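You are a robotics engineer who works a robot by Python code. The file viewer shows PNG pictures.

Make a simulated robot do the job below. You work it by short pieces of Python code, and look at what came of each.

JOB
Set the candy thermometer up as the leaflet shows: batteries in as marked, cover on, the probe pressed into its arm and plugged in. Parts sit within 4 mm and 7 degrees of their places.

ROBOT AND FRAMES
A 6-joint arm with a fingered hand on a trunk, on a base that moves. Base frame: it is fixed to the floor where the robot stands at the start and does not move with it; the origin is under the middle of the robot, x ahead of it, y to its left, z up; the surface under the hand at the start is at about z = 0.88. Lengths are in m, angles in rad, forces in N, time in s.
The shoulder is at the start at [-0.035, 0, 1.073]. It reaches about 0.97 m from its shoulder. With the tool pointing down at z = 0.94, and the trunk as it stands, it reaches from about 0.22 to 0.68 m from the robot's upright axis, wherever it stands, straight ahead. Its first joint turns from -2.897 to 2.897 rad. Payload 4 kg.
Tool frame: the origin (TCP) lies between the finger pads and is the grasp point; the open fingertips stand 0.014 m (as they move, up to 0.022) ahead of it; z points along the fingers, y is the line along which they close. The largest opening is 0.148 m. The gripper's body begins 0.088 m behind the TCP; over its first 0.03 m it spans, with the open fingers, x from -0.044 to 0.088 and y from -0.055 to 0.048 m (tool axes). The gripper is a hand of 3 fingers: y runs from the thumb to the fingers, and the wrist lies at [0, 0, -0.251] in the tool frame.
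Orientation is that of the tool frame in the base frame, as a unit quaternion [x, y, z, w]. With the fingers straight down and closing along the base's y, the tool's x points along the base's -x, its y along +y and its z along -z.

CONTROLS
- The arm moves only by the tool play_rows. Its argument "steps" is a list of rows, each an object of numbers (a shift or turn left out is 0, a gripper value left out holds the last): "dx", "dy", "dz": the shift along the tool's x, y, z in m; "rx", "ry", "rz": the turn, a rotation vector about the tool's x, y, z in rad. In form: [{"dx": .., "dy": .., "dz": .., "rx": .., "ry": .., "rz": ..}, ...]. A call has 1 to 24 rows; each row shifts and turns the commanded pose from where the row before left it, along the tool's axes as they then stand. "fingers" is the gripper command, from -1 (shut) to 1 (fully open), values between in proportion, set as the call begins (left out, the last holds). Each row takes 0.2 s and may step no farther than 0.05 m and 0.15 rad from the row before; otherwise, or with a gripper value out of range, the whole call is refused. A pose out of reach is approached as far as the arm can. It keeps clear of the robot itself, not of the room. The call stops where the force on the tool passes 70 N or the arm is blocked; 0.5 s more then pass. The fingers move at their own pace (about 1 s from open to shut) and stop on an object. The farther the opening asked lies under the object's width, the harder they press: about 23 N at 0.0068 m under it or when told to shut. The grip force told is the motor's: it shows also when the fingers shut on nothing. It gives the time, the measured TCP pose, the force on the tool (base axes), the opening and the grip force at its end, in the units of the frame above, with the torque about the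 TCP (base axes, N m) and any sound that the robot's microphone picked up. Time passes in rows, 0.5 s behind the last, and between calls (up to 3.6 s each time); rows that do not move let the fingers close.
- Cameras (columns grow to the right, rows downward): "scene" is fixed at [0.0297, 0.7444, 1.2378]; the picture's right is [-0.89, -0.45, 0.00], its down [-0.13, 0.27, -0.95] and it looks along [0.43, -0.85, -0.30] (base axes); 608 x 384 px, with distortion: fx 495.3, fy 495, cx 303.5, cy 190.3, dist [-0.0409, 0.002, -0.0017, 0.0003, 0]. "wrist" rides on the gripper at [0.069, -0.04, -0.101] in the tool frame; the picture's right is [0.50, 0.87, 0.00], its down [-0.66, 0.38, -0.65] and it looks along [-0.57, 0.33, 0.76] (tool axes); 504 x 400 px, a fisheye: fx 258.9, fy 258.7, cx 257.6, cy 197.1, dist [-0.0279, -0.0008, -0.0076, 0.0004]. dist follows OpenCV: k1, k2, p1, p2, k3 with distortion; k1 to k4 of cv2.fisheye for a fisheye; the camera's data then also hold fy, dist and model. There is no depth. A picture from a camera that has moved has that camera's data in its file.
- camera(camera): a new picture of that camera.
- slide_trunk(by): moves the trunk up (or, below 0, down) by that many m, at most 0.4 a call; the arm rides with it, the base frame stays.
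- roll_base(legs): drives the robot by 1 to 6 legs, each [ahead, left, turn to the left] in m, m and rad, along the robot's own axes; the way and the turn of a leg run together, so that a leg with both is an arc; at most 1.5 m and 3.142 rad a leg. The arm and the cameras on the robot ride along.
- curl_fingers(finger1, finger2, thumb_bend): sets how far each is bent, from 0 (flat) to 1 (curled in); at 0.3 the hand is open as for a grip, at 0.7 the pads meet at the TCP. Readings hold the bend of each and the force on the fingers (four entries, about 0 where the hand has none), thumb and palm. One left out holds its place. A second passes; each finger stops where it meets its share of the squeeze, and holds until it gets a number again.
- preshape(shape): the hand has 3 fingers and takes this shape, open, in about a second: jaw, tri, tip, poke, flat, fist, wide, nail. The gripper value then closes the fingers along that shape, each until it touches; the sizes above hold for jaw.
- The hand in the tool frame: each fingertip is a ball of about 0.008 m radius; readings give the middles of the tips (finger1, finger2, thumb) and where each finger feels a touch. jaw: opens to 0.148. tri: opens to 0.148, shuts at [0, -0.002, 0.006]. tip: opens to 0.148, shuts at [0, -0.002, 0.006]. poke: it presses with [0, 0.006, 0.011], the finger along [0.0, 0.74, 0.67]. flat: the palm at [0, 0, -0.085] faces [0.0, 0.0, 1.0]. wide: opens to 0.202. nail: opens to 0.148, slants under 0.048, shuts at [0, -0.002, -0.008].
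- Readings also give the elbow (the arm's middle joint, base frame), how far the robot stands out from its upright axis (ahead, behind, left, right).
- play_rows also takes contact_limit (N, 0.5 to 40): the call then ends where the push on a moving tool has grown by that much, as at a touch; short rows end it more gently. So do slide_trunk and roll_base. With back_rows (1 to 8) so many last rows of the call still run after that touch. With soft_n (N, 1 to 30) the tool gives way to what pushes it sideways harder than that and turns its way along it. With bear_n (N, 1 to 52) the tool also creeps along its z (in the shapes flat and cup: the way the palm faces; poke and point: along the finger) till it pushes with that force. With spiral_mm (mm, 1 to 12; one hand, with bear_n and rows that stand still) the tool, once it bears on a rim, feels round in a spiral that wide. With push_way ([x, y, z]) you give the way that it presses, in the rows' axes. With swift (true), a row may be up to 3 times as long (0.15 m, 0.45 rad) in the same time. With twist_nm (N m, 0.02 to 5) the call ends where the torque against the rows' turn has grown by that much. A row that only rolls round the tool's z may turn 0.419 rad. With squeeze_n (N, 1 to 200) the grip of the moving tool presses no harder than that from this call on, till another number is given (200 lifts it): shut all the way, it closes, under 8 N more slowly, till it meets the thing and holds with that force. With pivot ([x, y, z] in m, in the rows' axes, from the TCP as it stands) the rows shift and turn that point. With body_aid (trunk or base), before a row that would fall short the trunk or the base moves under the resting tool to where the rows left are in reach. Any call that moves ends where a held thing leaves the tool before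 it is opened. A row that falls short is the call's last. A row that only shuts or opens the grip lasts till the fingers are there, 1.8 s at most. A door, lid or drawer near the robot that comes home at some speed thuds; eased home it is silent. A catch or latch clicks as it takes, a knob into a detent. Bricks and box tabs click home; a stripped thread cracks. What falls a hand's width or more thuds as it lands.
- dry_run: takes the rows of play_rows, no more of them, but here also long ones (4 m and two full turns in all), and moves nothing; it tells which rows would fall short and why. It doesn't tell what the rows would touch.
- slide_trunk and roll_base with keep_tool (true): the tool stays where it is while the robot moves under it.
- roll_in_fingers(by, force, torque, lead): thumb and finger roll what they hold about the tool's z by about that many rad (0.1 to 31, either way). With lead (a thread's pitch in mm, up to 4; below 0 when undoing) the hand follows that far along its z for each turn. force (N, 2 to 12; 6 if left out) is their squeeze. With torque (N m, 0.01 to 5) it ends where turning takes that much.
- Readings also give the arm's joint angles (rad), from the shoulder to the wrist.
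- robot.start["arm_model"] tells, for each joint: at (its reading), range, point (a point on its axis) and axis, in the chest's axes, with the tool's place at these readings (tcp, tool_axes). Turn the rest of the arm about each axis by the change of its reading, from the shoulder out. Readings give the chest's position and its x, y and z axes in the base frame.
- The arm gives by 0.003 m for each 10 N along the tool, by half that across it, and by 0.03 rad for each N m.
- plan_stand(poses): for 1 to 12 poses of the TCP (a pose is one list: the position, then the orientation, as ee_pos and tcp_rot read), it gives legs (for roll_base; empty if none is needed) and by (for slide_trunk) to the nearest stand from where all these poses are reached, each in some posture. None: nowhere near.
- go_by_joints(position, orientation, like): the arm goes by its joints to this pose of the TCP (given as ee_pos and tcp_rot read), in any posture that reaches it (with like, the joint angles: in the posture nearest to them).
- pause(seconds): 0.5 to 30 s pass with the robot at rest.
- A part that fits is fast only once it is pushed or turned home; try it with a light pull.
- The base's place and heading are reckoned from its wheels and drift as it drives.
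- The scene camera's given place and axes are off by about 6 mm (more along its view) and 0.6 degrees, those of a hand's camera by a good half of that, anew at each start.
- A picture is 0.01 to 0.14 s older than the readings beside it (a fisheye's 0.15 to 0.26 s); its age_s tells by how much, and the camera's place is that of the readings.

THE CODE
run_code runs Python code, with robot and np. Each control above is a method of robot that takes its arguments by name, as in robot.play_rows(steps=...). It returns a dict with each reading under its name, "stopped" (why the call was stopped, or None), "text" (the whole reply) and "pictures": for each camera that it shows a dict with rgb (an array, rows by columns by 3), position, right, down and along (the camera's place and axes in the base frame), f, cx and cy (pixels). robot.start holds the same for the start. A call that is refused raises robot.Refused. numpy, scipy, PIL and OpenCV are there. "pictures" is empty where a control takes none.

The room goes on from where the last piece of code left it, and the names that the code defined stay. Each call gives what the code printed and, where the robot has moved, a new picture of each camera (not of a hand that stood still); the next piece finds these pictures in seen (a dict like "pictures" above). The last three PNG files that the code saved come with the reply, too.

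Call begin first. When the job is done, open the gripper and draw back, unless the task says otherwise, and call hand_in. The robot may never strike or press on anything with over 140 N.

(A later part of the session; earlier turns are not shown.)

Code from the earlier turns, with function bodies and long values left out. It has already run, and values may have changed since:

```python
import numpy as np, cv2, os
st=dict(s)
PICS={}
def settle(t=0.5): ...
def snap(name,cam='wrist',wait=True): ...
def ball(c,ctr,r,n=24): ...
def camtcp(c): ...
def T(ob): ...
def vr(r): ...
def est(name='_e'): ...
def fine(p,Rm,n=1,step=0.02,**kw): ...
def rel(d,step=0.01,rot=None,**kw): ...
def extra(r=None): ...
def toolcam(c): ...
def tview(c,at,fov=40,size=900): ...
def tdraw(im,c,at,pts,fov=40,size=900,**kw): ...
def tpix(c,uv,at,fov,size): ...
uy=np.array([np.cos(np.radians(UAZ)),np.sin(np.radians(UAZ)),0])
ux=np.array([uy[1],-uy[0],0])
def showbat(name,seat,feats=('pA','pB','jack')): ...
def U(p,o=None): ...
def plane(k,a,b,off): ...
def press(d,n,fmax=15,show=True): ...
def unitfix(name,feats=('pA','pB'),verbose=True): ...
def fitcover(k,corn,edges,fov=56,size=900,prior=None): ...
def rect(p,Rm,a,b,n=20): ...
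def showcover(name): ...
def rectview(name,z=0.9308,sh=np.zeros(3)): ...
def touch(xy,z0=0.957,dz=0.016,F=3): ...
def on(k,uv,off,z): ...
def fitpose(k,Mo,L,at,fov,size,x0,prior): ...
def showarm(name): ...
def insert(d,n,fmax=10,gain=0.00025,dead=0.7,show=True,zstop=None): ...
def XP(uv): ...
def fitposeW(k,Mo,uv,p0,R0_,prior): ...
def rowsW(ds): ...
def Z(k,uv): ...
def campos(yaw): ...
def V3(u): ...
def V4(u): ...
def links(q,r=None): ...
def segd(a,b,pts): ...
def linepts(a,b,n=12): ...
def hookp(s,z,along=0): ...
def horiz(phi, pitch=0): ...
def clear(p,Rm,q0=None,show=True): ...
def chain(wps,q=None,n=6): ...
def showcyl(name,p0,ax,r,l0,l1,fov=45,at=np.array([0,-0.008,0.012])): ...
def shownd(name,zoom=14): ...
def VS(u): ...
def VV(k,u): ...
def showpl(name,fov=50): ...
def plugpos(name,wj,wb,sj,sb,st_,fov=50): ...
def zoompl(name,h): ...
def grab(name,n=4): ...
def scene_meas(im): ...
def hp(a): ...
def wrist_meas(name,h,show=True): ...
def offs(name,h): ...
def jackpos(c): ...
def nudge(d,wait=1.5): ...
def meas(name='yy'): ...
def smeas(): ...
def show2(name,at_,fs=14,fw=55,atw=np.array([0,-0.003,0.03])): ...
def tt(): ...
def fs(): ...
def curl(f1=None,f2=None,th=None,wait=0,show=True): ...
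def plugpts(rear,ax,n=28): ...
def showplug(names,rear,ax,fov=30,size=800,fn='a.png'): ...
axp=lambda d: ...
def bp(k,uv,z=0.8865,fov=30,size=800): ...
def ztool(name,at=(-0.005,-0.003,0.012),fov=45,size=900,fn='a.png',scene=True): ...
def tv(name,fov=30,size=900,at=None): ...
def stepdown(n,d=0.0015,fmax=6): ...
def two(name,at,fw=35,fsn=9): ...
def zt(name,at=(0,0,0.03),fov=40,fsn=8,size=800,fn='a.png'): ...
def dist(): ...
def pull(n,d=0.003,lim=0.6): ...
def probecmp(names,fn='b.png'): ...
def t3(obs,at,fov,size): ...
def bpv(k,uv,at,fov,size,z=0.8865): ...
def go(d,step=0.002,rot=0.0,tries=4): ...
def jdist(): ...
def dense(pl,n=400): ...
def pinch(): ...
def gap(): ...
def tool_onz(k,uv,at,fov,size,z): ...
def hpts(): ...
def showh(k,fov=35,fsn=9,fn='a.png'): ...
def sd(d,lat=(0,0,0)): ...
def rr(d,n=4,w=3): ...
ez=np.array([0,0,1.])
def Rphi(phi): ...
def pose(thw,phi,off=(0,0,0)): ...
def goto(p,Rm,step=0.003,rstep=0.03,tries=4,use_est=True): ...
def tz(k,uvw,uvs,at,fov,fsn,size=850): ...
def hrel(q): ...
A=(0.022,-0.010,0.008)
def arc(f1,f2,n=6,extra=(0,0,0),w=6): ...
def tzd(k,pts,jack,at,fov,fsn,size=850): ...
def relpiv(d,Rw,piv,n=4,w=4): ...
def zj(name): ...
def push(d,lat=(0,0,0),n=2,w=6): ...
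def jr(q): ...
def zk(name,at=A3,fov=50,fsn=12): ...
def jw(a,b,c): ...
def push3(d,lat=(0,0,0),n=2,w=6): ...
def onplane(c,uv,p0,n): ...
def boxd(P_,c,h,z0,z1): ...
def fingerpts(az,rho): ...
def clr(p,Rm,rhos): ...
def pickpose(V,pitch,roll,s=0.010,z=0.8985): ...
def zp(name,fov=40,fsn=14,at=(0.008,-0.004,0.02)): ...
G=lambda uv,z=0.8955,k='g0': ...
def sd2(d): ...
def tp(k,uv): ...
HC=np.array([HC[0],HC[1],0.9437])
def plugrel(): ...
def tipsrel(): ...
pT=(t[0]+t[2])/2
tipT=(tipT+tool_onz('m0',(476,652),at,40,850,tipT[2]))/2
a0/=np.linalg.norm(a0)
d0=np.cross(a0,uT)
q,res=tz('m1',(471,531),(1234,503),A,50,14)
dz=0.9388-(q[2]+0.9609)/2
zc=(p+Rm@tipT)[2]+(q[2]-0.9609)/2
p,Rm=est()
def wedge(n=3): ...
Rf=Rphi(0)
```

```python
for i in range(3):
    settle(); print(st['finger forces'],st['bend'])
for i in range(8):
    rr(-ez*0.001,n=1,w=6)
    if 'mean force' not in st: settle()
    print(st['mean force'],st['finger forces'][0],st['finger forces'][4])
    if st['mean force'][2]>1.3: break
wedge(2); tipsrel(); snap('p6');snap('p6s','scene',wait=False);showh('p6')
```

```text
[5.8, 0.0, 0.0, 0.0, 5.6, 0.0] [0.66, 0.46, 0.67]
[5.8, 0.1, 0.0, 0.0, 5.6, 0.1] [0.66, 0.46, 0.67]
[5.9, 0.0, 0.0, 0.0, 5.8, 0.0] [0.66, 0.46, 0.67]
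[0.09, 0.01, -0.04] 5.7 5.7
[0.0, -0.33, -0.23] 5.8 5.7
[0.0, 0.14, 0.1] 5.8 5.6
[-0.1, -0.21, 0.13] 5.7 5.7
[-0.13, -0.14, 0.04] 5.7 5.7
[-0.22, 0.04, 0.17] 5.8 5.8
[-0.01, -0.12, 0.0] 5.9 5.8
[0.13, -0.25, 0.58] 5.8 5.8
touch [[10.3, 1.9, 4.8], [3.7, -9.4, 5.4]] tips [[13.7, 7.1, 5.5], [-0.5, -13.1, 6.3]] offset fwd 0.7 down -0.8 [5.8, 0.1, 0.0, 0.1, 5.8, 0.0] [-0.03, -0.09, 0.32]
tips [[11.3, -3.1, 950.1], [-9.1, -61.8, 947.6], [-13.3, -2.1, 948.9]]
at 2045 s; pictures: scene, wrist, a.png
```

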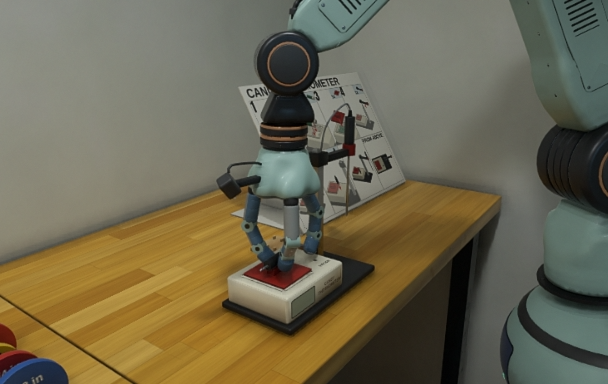

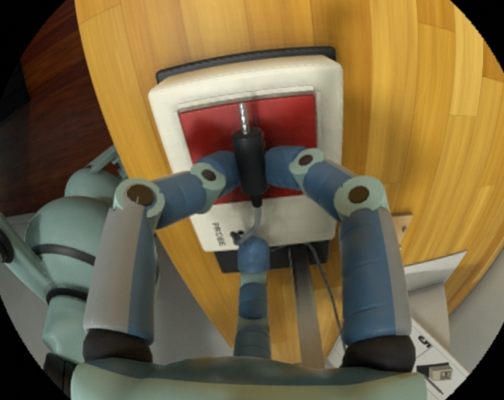

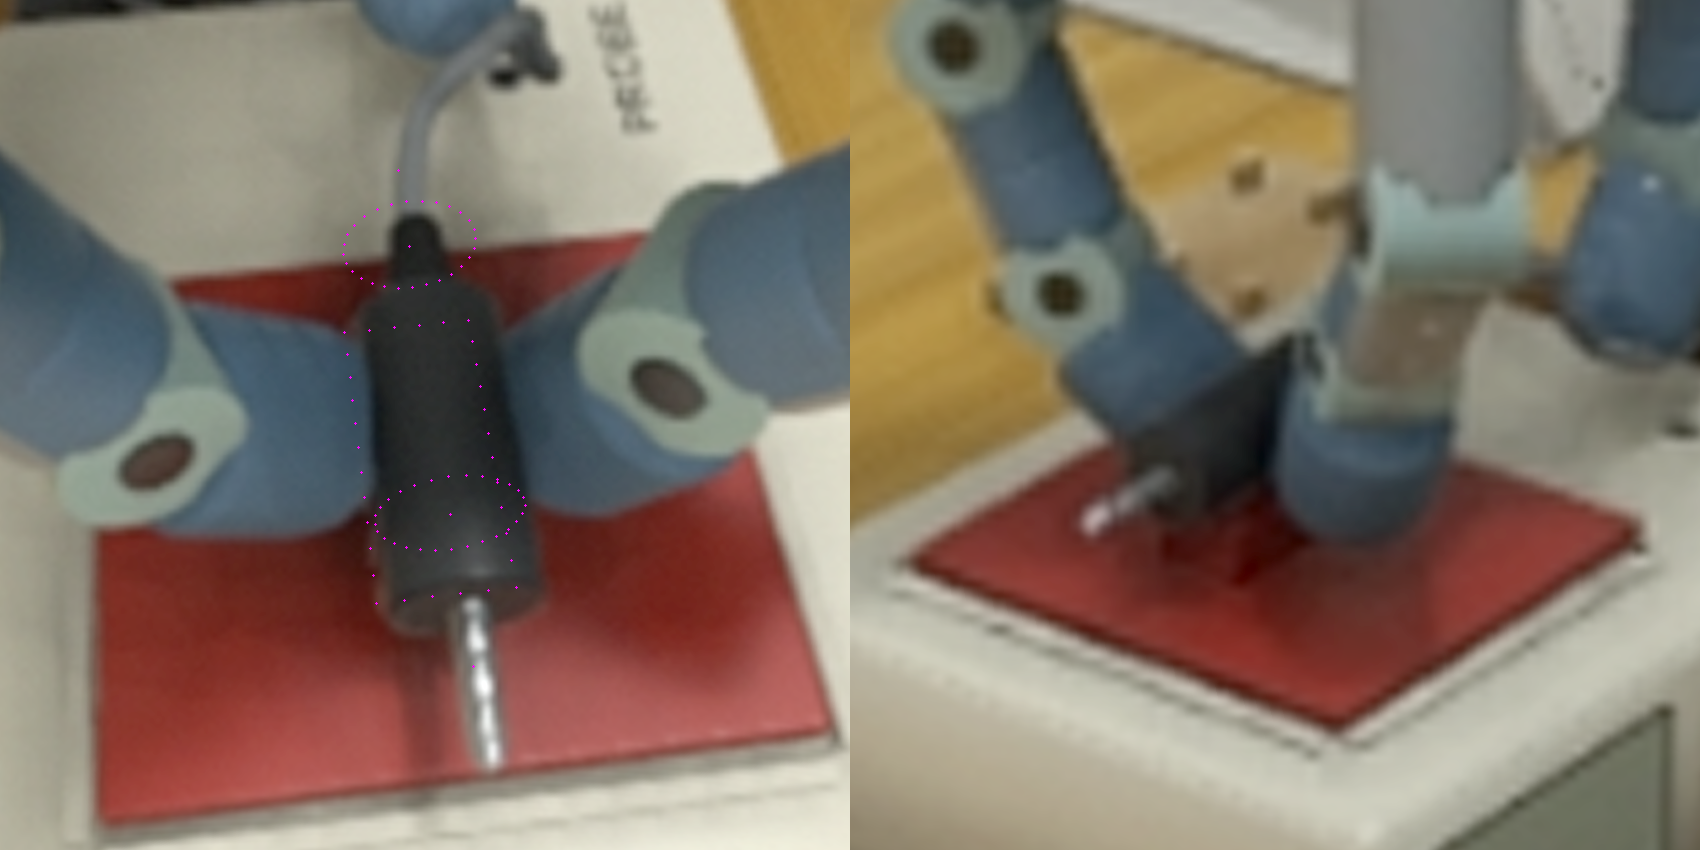

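```python
curl(f1=0.648,th=0.648,wait=0.8); tipsrel()
rr(ez*0.0022+ux*0.001,n=3,w=4); tipsrel()
snap('p7');snap('p7s','scene',wait=False);showh('p7')
```

```text
bend [0.64, 0.46, 0.64] ff [0.0, 0.0, 0.0, 0.0, 0.0, 0.0] tips [[17.4, 9.3, 6.2], [-45.5, 26.4, 5.8], [0.3, -18.8, 6.3]] rho [19.7 52.6 18.8]
tips [[15.3, -1.4, 949.4], [-9.1, -61.8, 947.5], [-17.4, 2.0, 948.8]]
tips [[17.5, -0.2, 950.9], [-7.0, -60.6, 948.9], [-15.2, 3.2, 950.2]]
at 2049 s; pictures: scene, wrist, a.png
```

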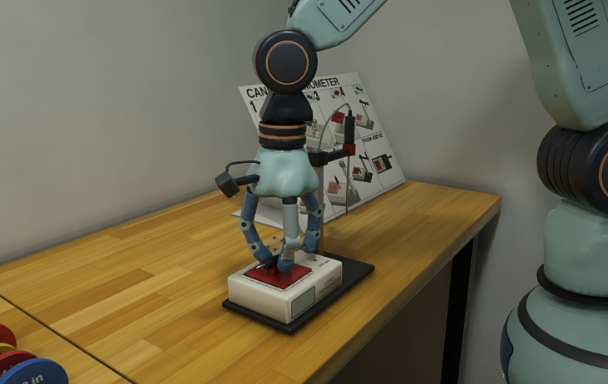

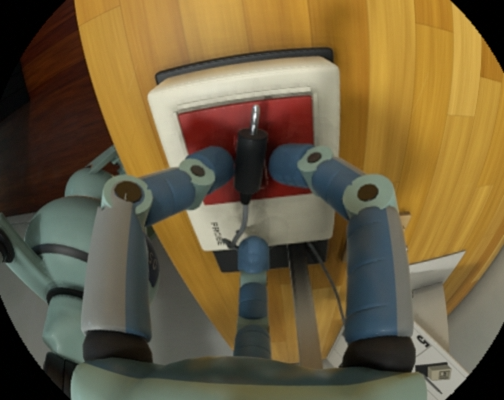

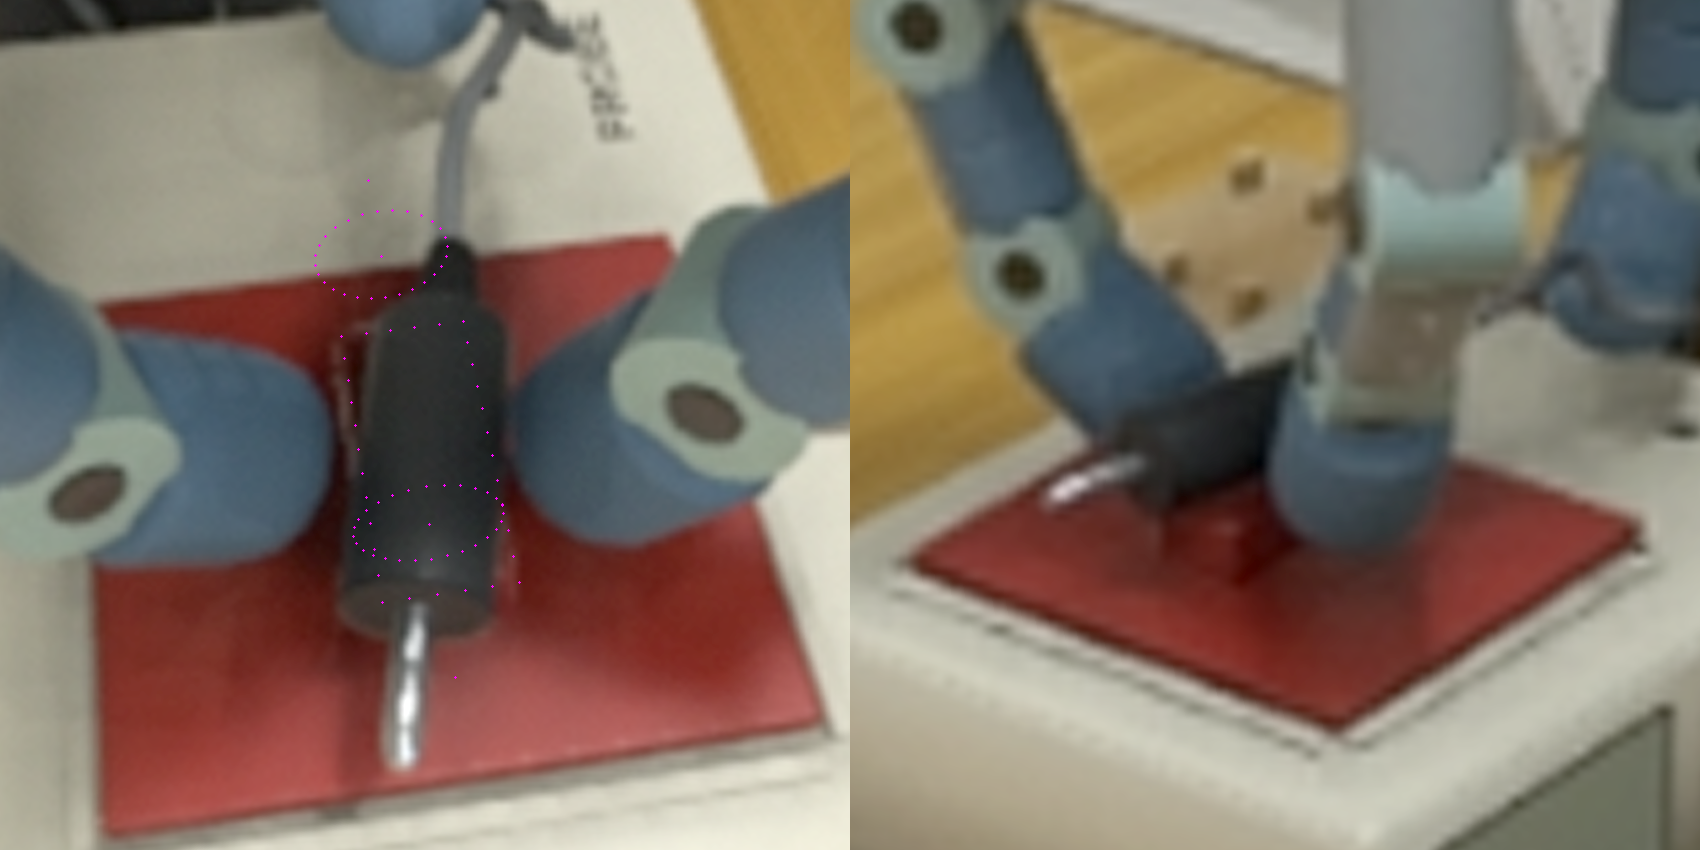

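```python
rr(ez*0.0014-uy*0.003-ux*0.0008,n=3,w=4); tipsrel()
curl(f1=0.676,th=0.676,wait=0.8); wedge(3); tipsrel()
snap('p8');snap('p8s','scene',wait=False);showh('p8')
```

```text
tips [[17.1, -4.6, 953.2], [-7.3, -65.0, 951.3], [-15.6, -1.2, 952.6]]
bend [0.66, 0.46, 0.66] ff [6.5, 0.1, 0.0, 0.1, 6.4, 0.0] tips [[12.2, 7.7, 6.9], [-45.5, 26.4, 5.8], [-0.4, -13.8, 5.2]] rho [14.4 52.6 13.8]
touch [[9.9, 3.3, 7.1], [2.3, -7.5, 5.7]] tips [[12.2, 7.7, 6.9], [-0.4, -13.8, 5.2]] offset fwd -0.4 down 0.4 [6.6, 0.0, 0.0, 0.0, 6.4, 0.0] [0.29, 0.03, -0.13]
tips [[12.7, -7.7, 952.4], [-7.3, -65.0, 951.3], [-12.1, -4.8, 953.7]]
at 2055 s; pictures: scene, wrist, a.png
```

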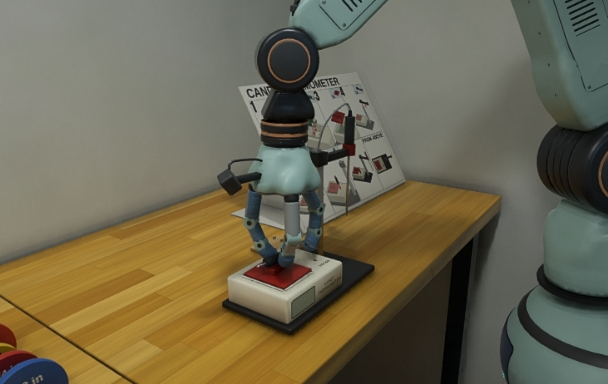

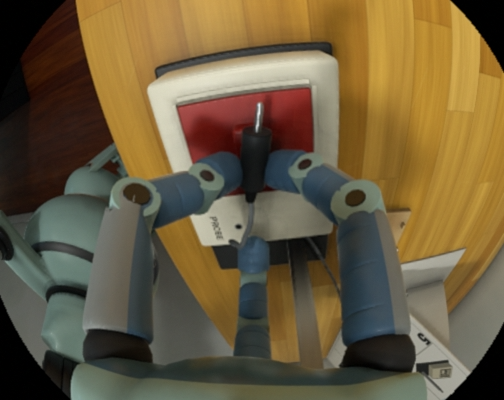

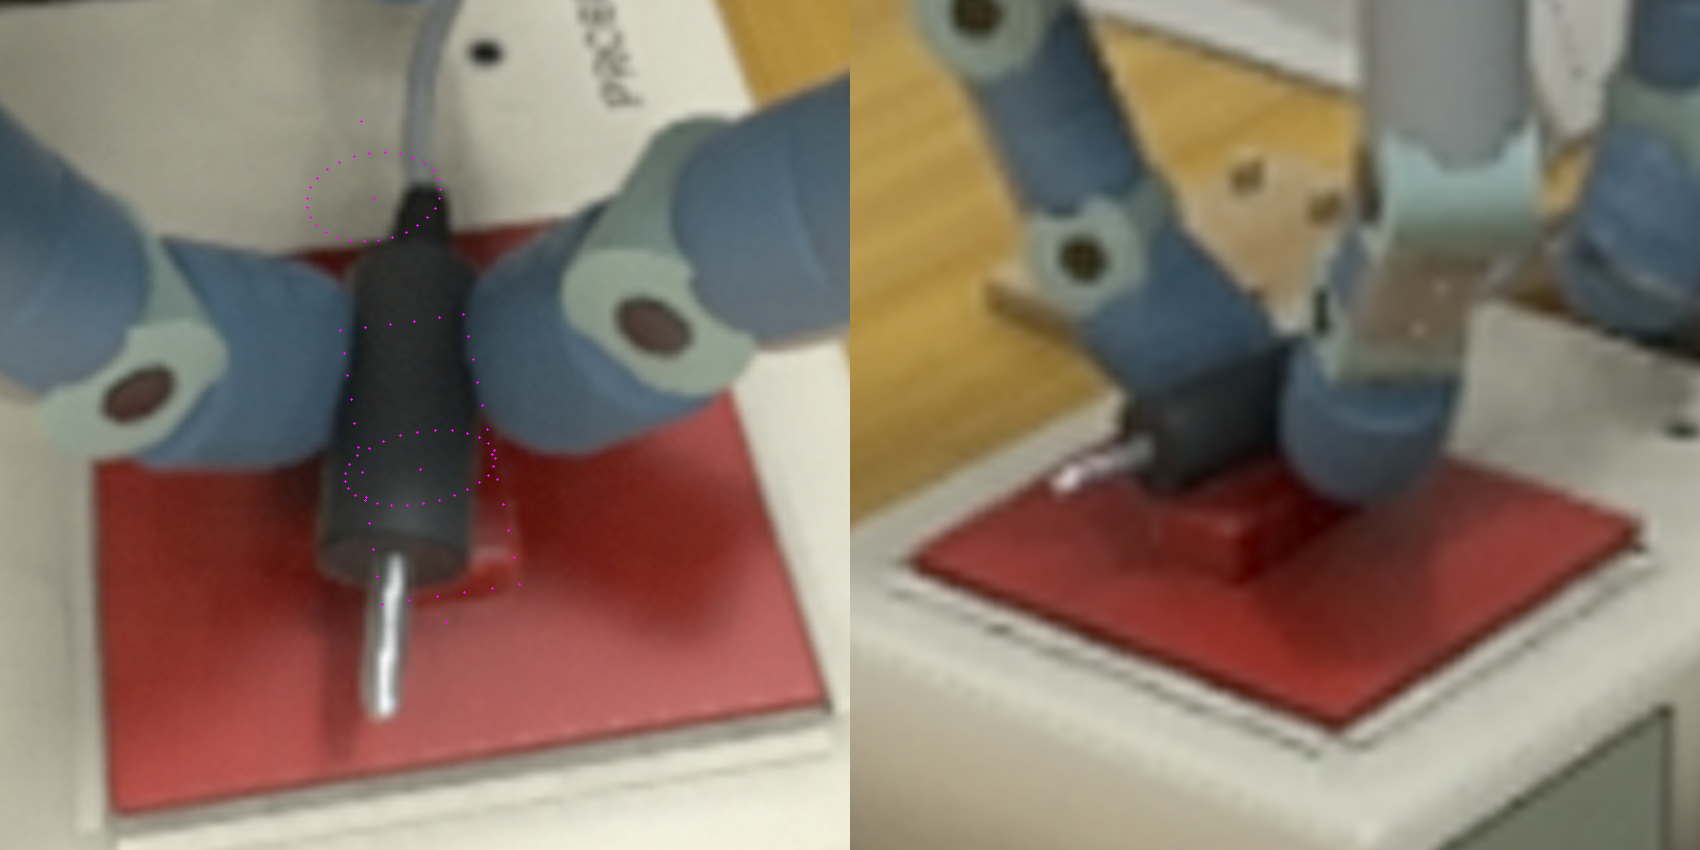

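```python
go([0,0,0.018],step=0.0015)
out=zt('m0',at=(0.012,-0.006,0.008),fov=40,fsn=10,size=850,fn='a.png'); wedge(2)
```

```text
t 2057.6 p [0.3335 0.2088 0.9765] z [ 0.023  0.029 -0.999] y [ 0.688 -0.726 -0.005] F [0.1, 0.1, -0.5] M [-0.02, 0.0, 0.01] w 0.0104 g 6.7 stop None
touch [[10.0, 2.6, 7.0], [1.8, -8.0, 5.8]] tips [[12.2, 7.7, 6.9], [-0.4, -13.8, 5.2]] offset fwd -0.2 down 0.4 [6.5, 0.0, 0.0, 0.0, 6.4, 0.1] [-0.2, 0.4, 0.2]
at 2059 s; pictures: scene, wrist, _v.png, a.png
```

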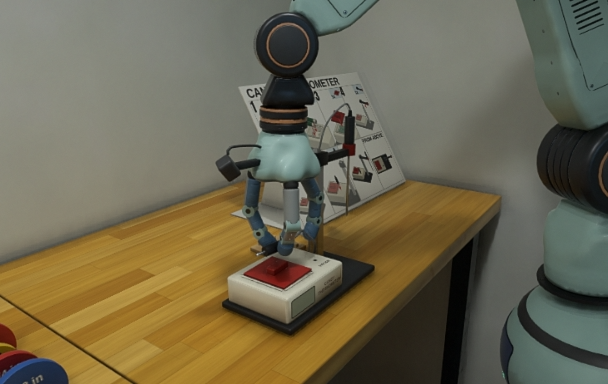

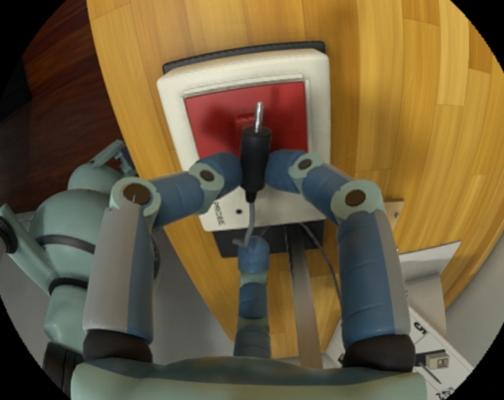

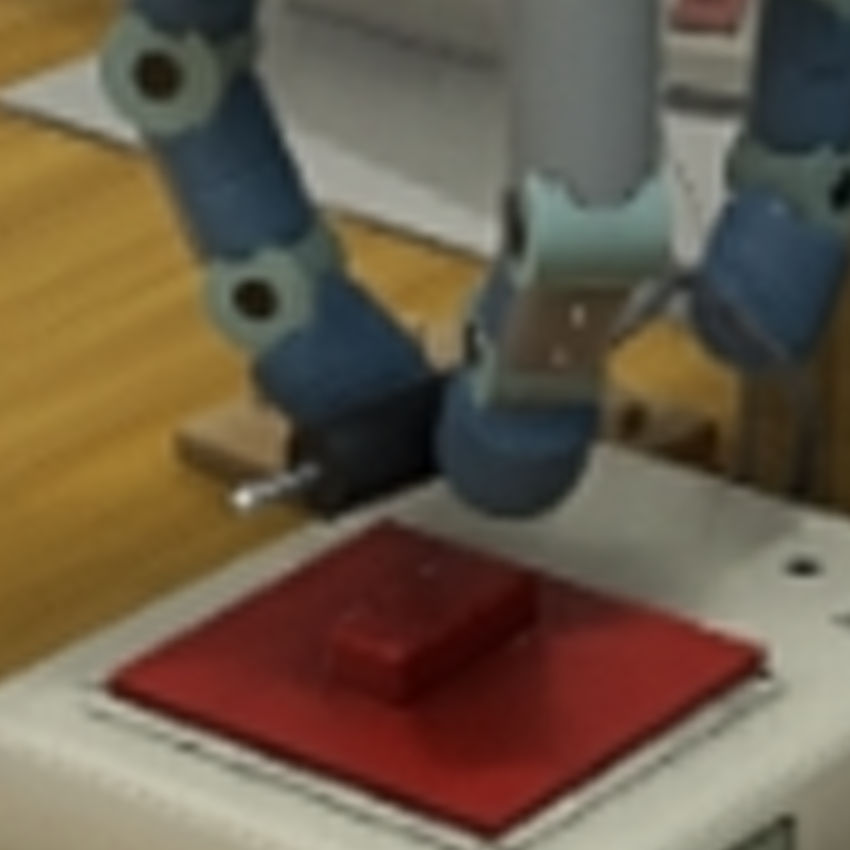

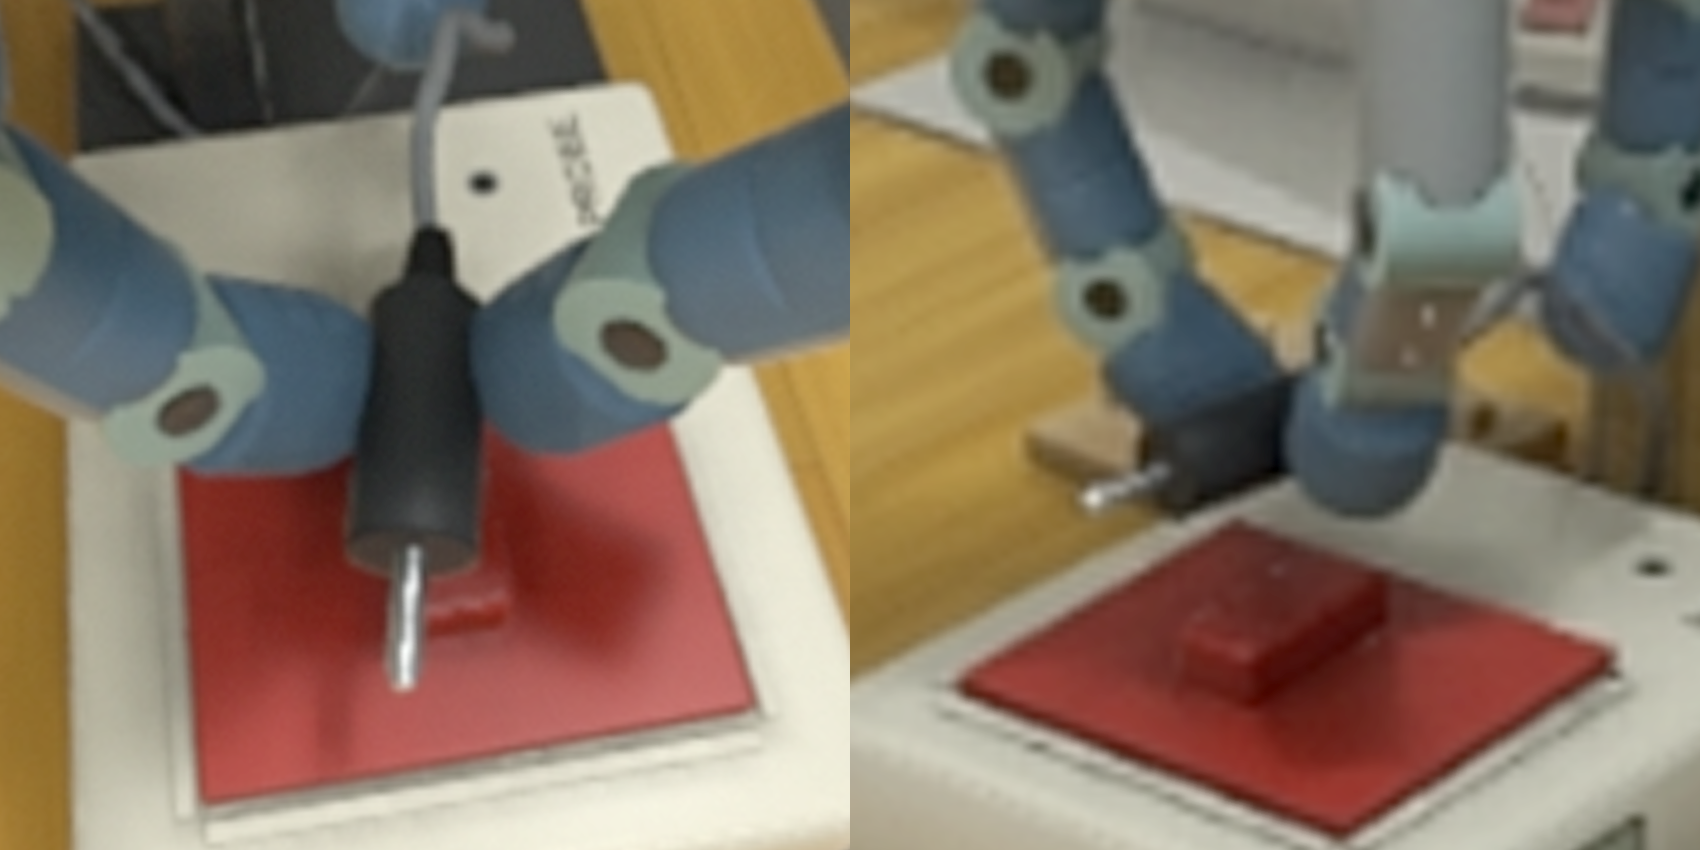

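```python
at=(0.012,-0.006,0.008); p,Rm=camtcp(PICS['m0'])
q,res=tz('m0',(401,687),(1082,501),at,40,10); tipT=Rm.T@(q-p); print(tipT*1000,res)
t=tt(); pT=(t[0]+t[2])/2; uT=(t[0]-t[2]); uT/=np.linalg.norm(uT)
tipT=tool_onz('m0',(401,687),at,40,850,tipT[2])
a0=tipT-pT; Lp=np.linalg.norm(a0); print('lateral',a0@uT); a0-=uT*(a0@uT); a0/=np.linalg.norm(a0); d0=np.cross(a0,uT)
print(tipT,uT,a0,d0,Lp)
Cc=np.array([HC[0],HC[1],0.9395])-uy*0.0175-ux*((tipT-pT)@uT)*0.6
chain([pose(32,32,-uy*0.006+ez*0.015),pose(88,32)])
goto(*pose(32,32,-uy*0.006+ez*0.015))
out=zt('m1',at=A,fov=50,fsn=14,size=850,fn='a.png'); p,Rm=est(); print('pin model',hrel(p+Rm@tipT)); wedge(2)
```

```text
[ 38.1388 -17.4476   9.6437] [array([-0.6,  0.9]), array([-0.4,  0.1])]
lateral 0.004370099862544688
[ 0.0386 -0.0174  0.0096] [0.5044 0.8608 0.0681] [ 0.8559 -0.5089  0.0924] [-0.1142 -0.0116  0.9934] 0.03593603378846842
[0.324 0.166 0.982] q [-0.7   0.24 -0.    1.93 -0.49  1.22  1.64] err 0.0 elbow [0.12 0.08 1.41] {'stand': [0.298, 0.292, 0.231, 0.123], 'leaf': [0.489, 0.466, 0.399, 0.298]}
[0.33  0.201 0.984] q [-0.75  0.3  -0.    1.83 -0.47  1.27  1.66] err 0.0 elbow [0.13 0.1  1.4 ] {'stand': [0.293, 0.299, 0.257, 0.157], 'leaf': [0.489, 0.469, 0.424, 0.325]}
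est [0.3222 0.1663 0.9831] err [-1.8  0.3  1.2] rot [-0.2  0.2 -0.3] F [-0.01, -0.41, 0.23] gap 25.0 [6.4, 0.0, 0.0, 0.0, 6.4, 0.0]
pin model [  0.1 -23.8 955.7]
touch [[10.2, 3.0, 7.2], [2.1, -7.6, 5.8]] tips [[12.2, 7.7, 6.9], [-0.4, -13.8, 5.2]] offset fwd -0.1 down 0.4 [6.5, 0.0, 0.0, 0.0, 6.4, 0.1] [0.32, 0.19, -0.38]
at 2065 s; pictures: scene, wrist, _v.png, a.png
```

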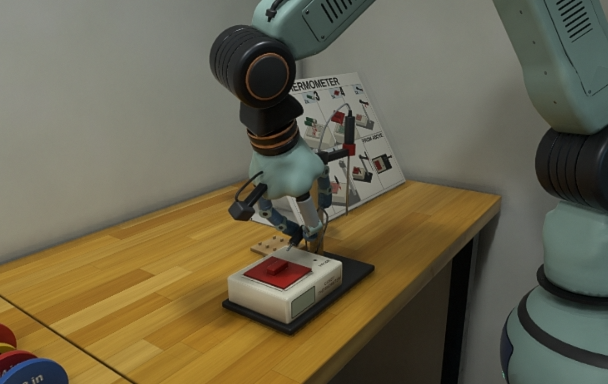

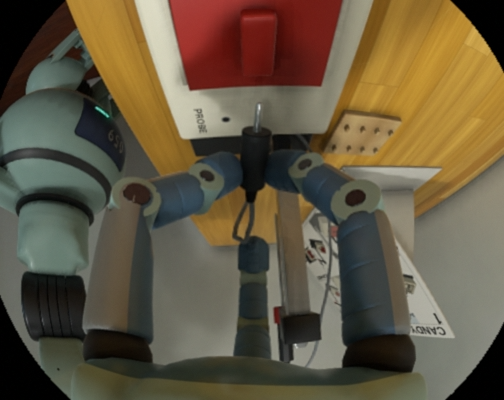

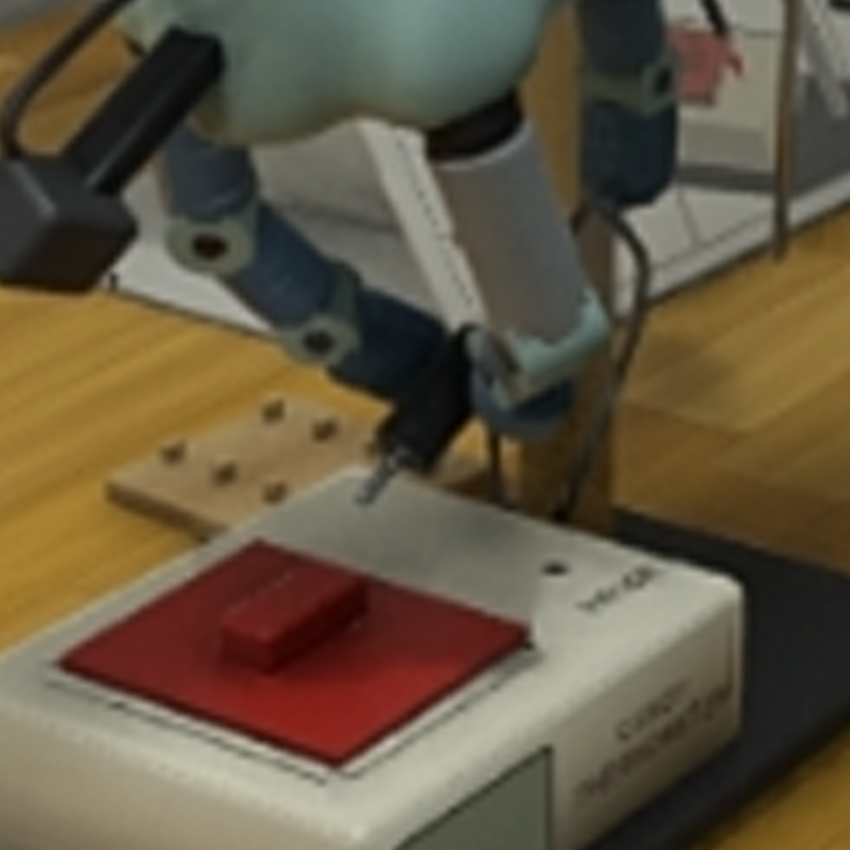

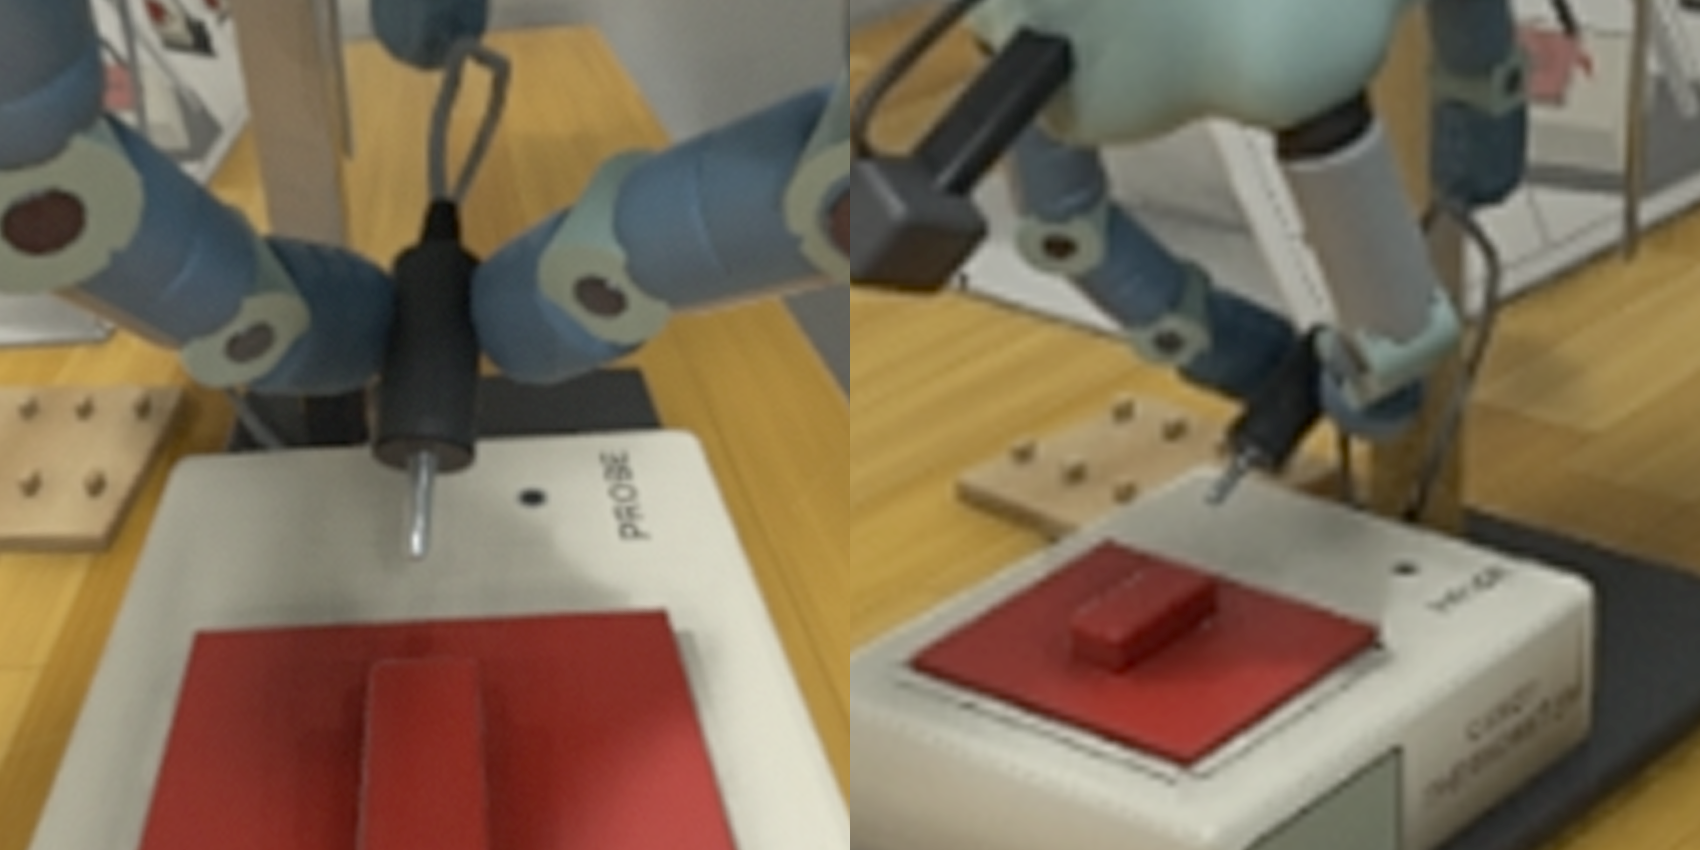

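```python
q,res=tz('m1',(416,555),(1212,502),A,50,14); print('pin',hrel(q),res)
corr=q[2]-0.9557
rr(-ez*0.012,n=8,w=4); p,Rm=est(); zc=(p+Rm@tipT)[2]+corr/2; print('pin z',zc)
rr(ez*(0.9397-zc)+uy*0.002,n=4,w=5); p,Rm=est(); print('pin model',hrel(p+Rm@tipT),st['mean force'])
for i in range(7):
    rr(uy*0.0012,n=1,w=8); F=np.array(st['mean force']); print(i,'Fuy %.2f Fz %.2f'%(F@uy,F[2]),st['finger forces'],'gap %.1f'%gap())
    if F@uy<-0.65: break
out=zt('m3',at=A,fov=50,fsn=14,size=850,fn='a.png')
p,Rm=est(); print('pin model',hrel(p+Rm@tipT),'pinch',hrel(p+Rm@pinch())); wedge(2)
```

```text
pin [ -1.3 -22.  957. ] [array([-0.,  0.]), array([-0.,  0.])]
pin z 0.9445521352062731
pin model [  2.4 -21.9 938.9] [0.2, 0.25, -0.12]
0 Fuy 0.13 Fz -0.15 [6.3, 0.1, 0.0, 0.1, 6.4, 0.1] gap 25.0
1 Fuy 0.07 Fz 0.00 [6.4, 0.0, 0.0, 0.1, 6.4, 0.1] gap 25.0
2 Fuy 0.00 Fz 0.25 [6.4, 0.1, 0.0, 0.0, 6.4, 0.0] gap 25.0
3 Fuy -0.36 Fz -0.06 [6.4, 0.1, 0.0, 0.0, 6.3, 0.1] gap 25.0
4 Fuy -0.75 Fz -0.12 [6.3, 0.0, 0.0, 0.0, 6.3, 0.0] gap 25.8
pin model [  1.1 -16.9 938.2] pinch [ -2.7 -47.  957.4]
touch [[9.2, 3.4, 7.2], [2.0, -8.0, 5.4]] tips [[12.5, 8.8, 6.9], [-0.1, -13.6, 5.0]] offset fwd -0.5 down 0.4 [6.3, 0.0, 0.0, 0.1, 6.4, 0.1] [-0.08, -0.8, 0.12]
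at 2081 s; pictures: scene, wrist, _v.png, a.png
```

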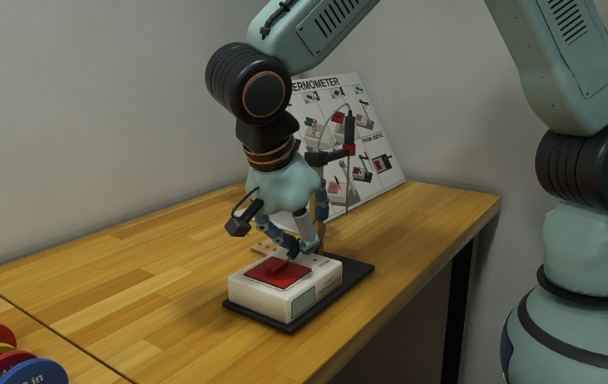

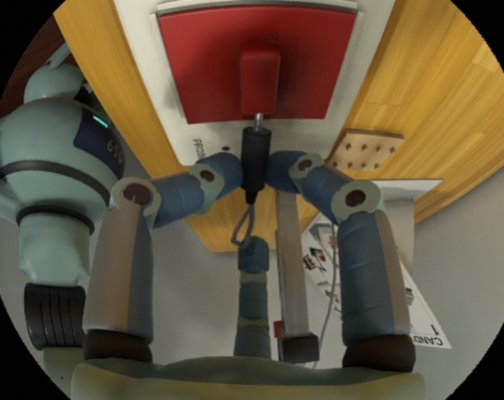

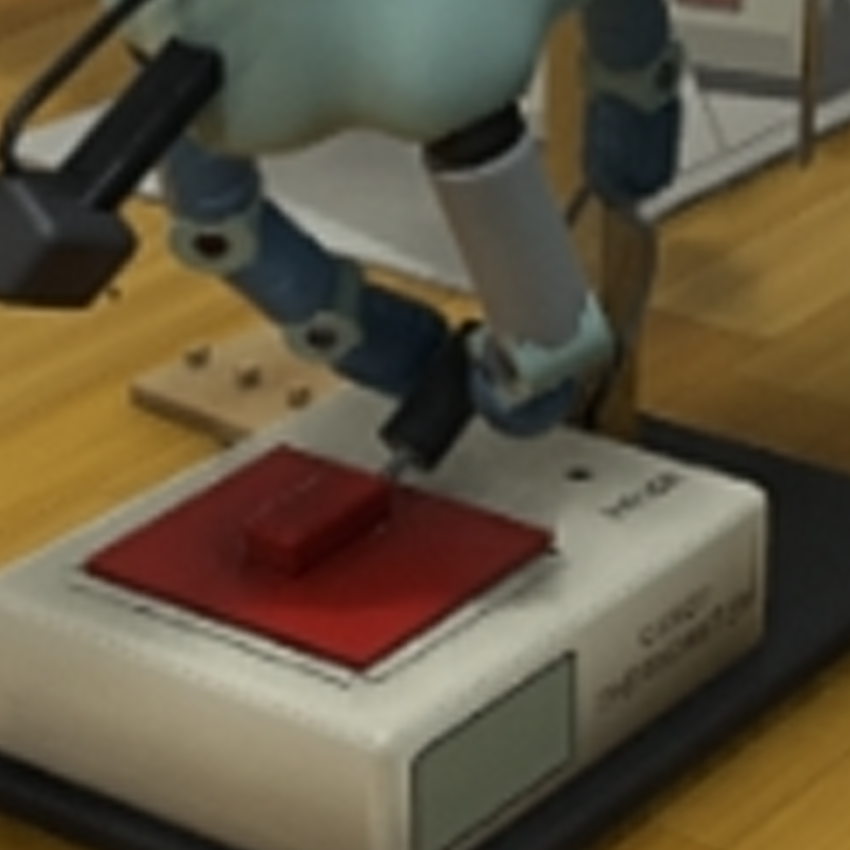

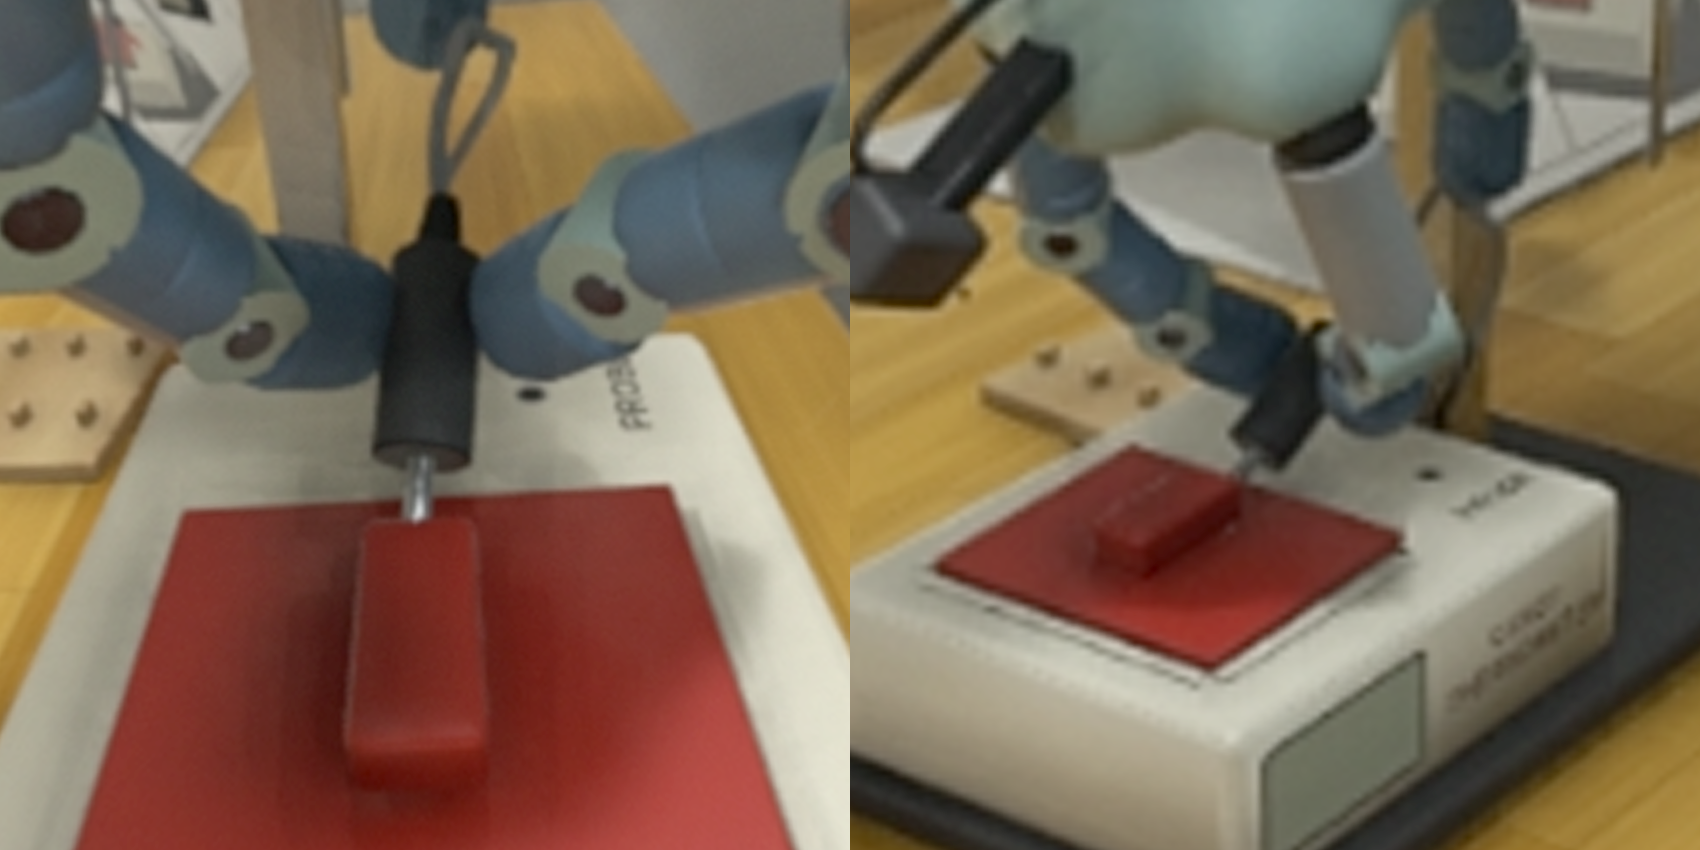

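```python
ok=lambda: min(st['finger forces'][0],st['finger forces'][4])>5.0
for f1,f2,ex in [(33,40,0),(40,47,-0.0003),(47,54,-0.0004),(54,61,-0.0003),(61,68,0)]:
    arc(f1,f2,4,extra=(0,0,ex))
    if not ok(): break
wedge(2)
out=zt('m5',at=A,fov=50,fsn=14,size=850,fn='a.png')
```

```text
arc 40 Fuy -1.11 Fz -0.01 [6.3, 0.0, 0.0, 0.0, 6.2, 0.2] gap 25.8 pinch [ -2.7 -45.5 961.3] None
arc 47 Fuy -1.07 Fz 0.24 [6.0, 0.1, 0.0, 0.0, 6.2, 0.0] gap 25.8 pinch [ -2.4 -42.4 964.3] None
arc 54 Fuy -0.32 Fz -0.31 [5.7, 0.0, 0.1, 0.1, 5.8, 0.1] gap 25.1 pinch [ -3.3 -39.9 966.7] None
arc 61 Fuy -0.67 Fz -0.24 [5.6, 0.1, 0.0, 0.1, 5.5, 0.0] gap 25.1 pinch [ -4.5 -35.4 969.9] None
arc 68 Fuy -0.85 Fz 0.06 [5.5, 0.0, 0.0, 0.1, 5.6, 0.1] gap 25.1 pinch [ -3.4 -32.2 972. ] None
touch [[7.9, 3.8, 6.7], [2.2, -7.5, 5.0]] tips [[10.9, 8.8, 7.4], [-0.1, -13.6, 5.0]] offset fwd -0.6 down -0.3 [5.4, 0.0, 0.0, 0.0, 5.6, 0.0] [-0.36, -0.98, -0.2]
at 2093 s; pictures: scene, wrist, _v.png, a.png
```

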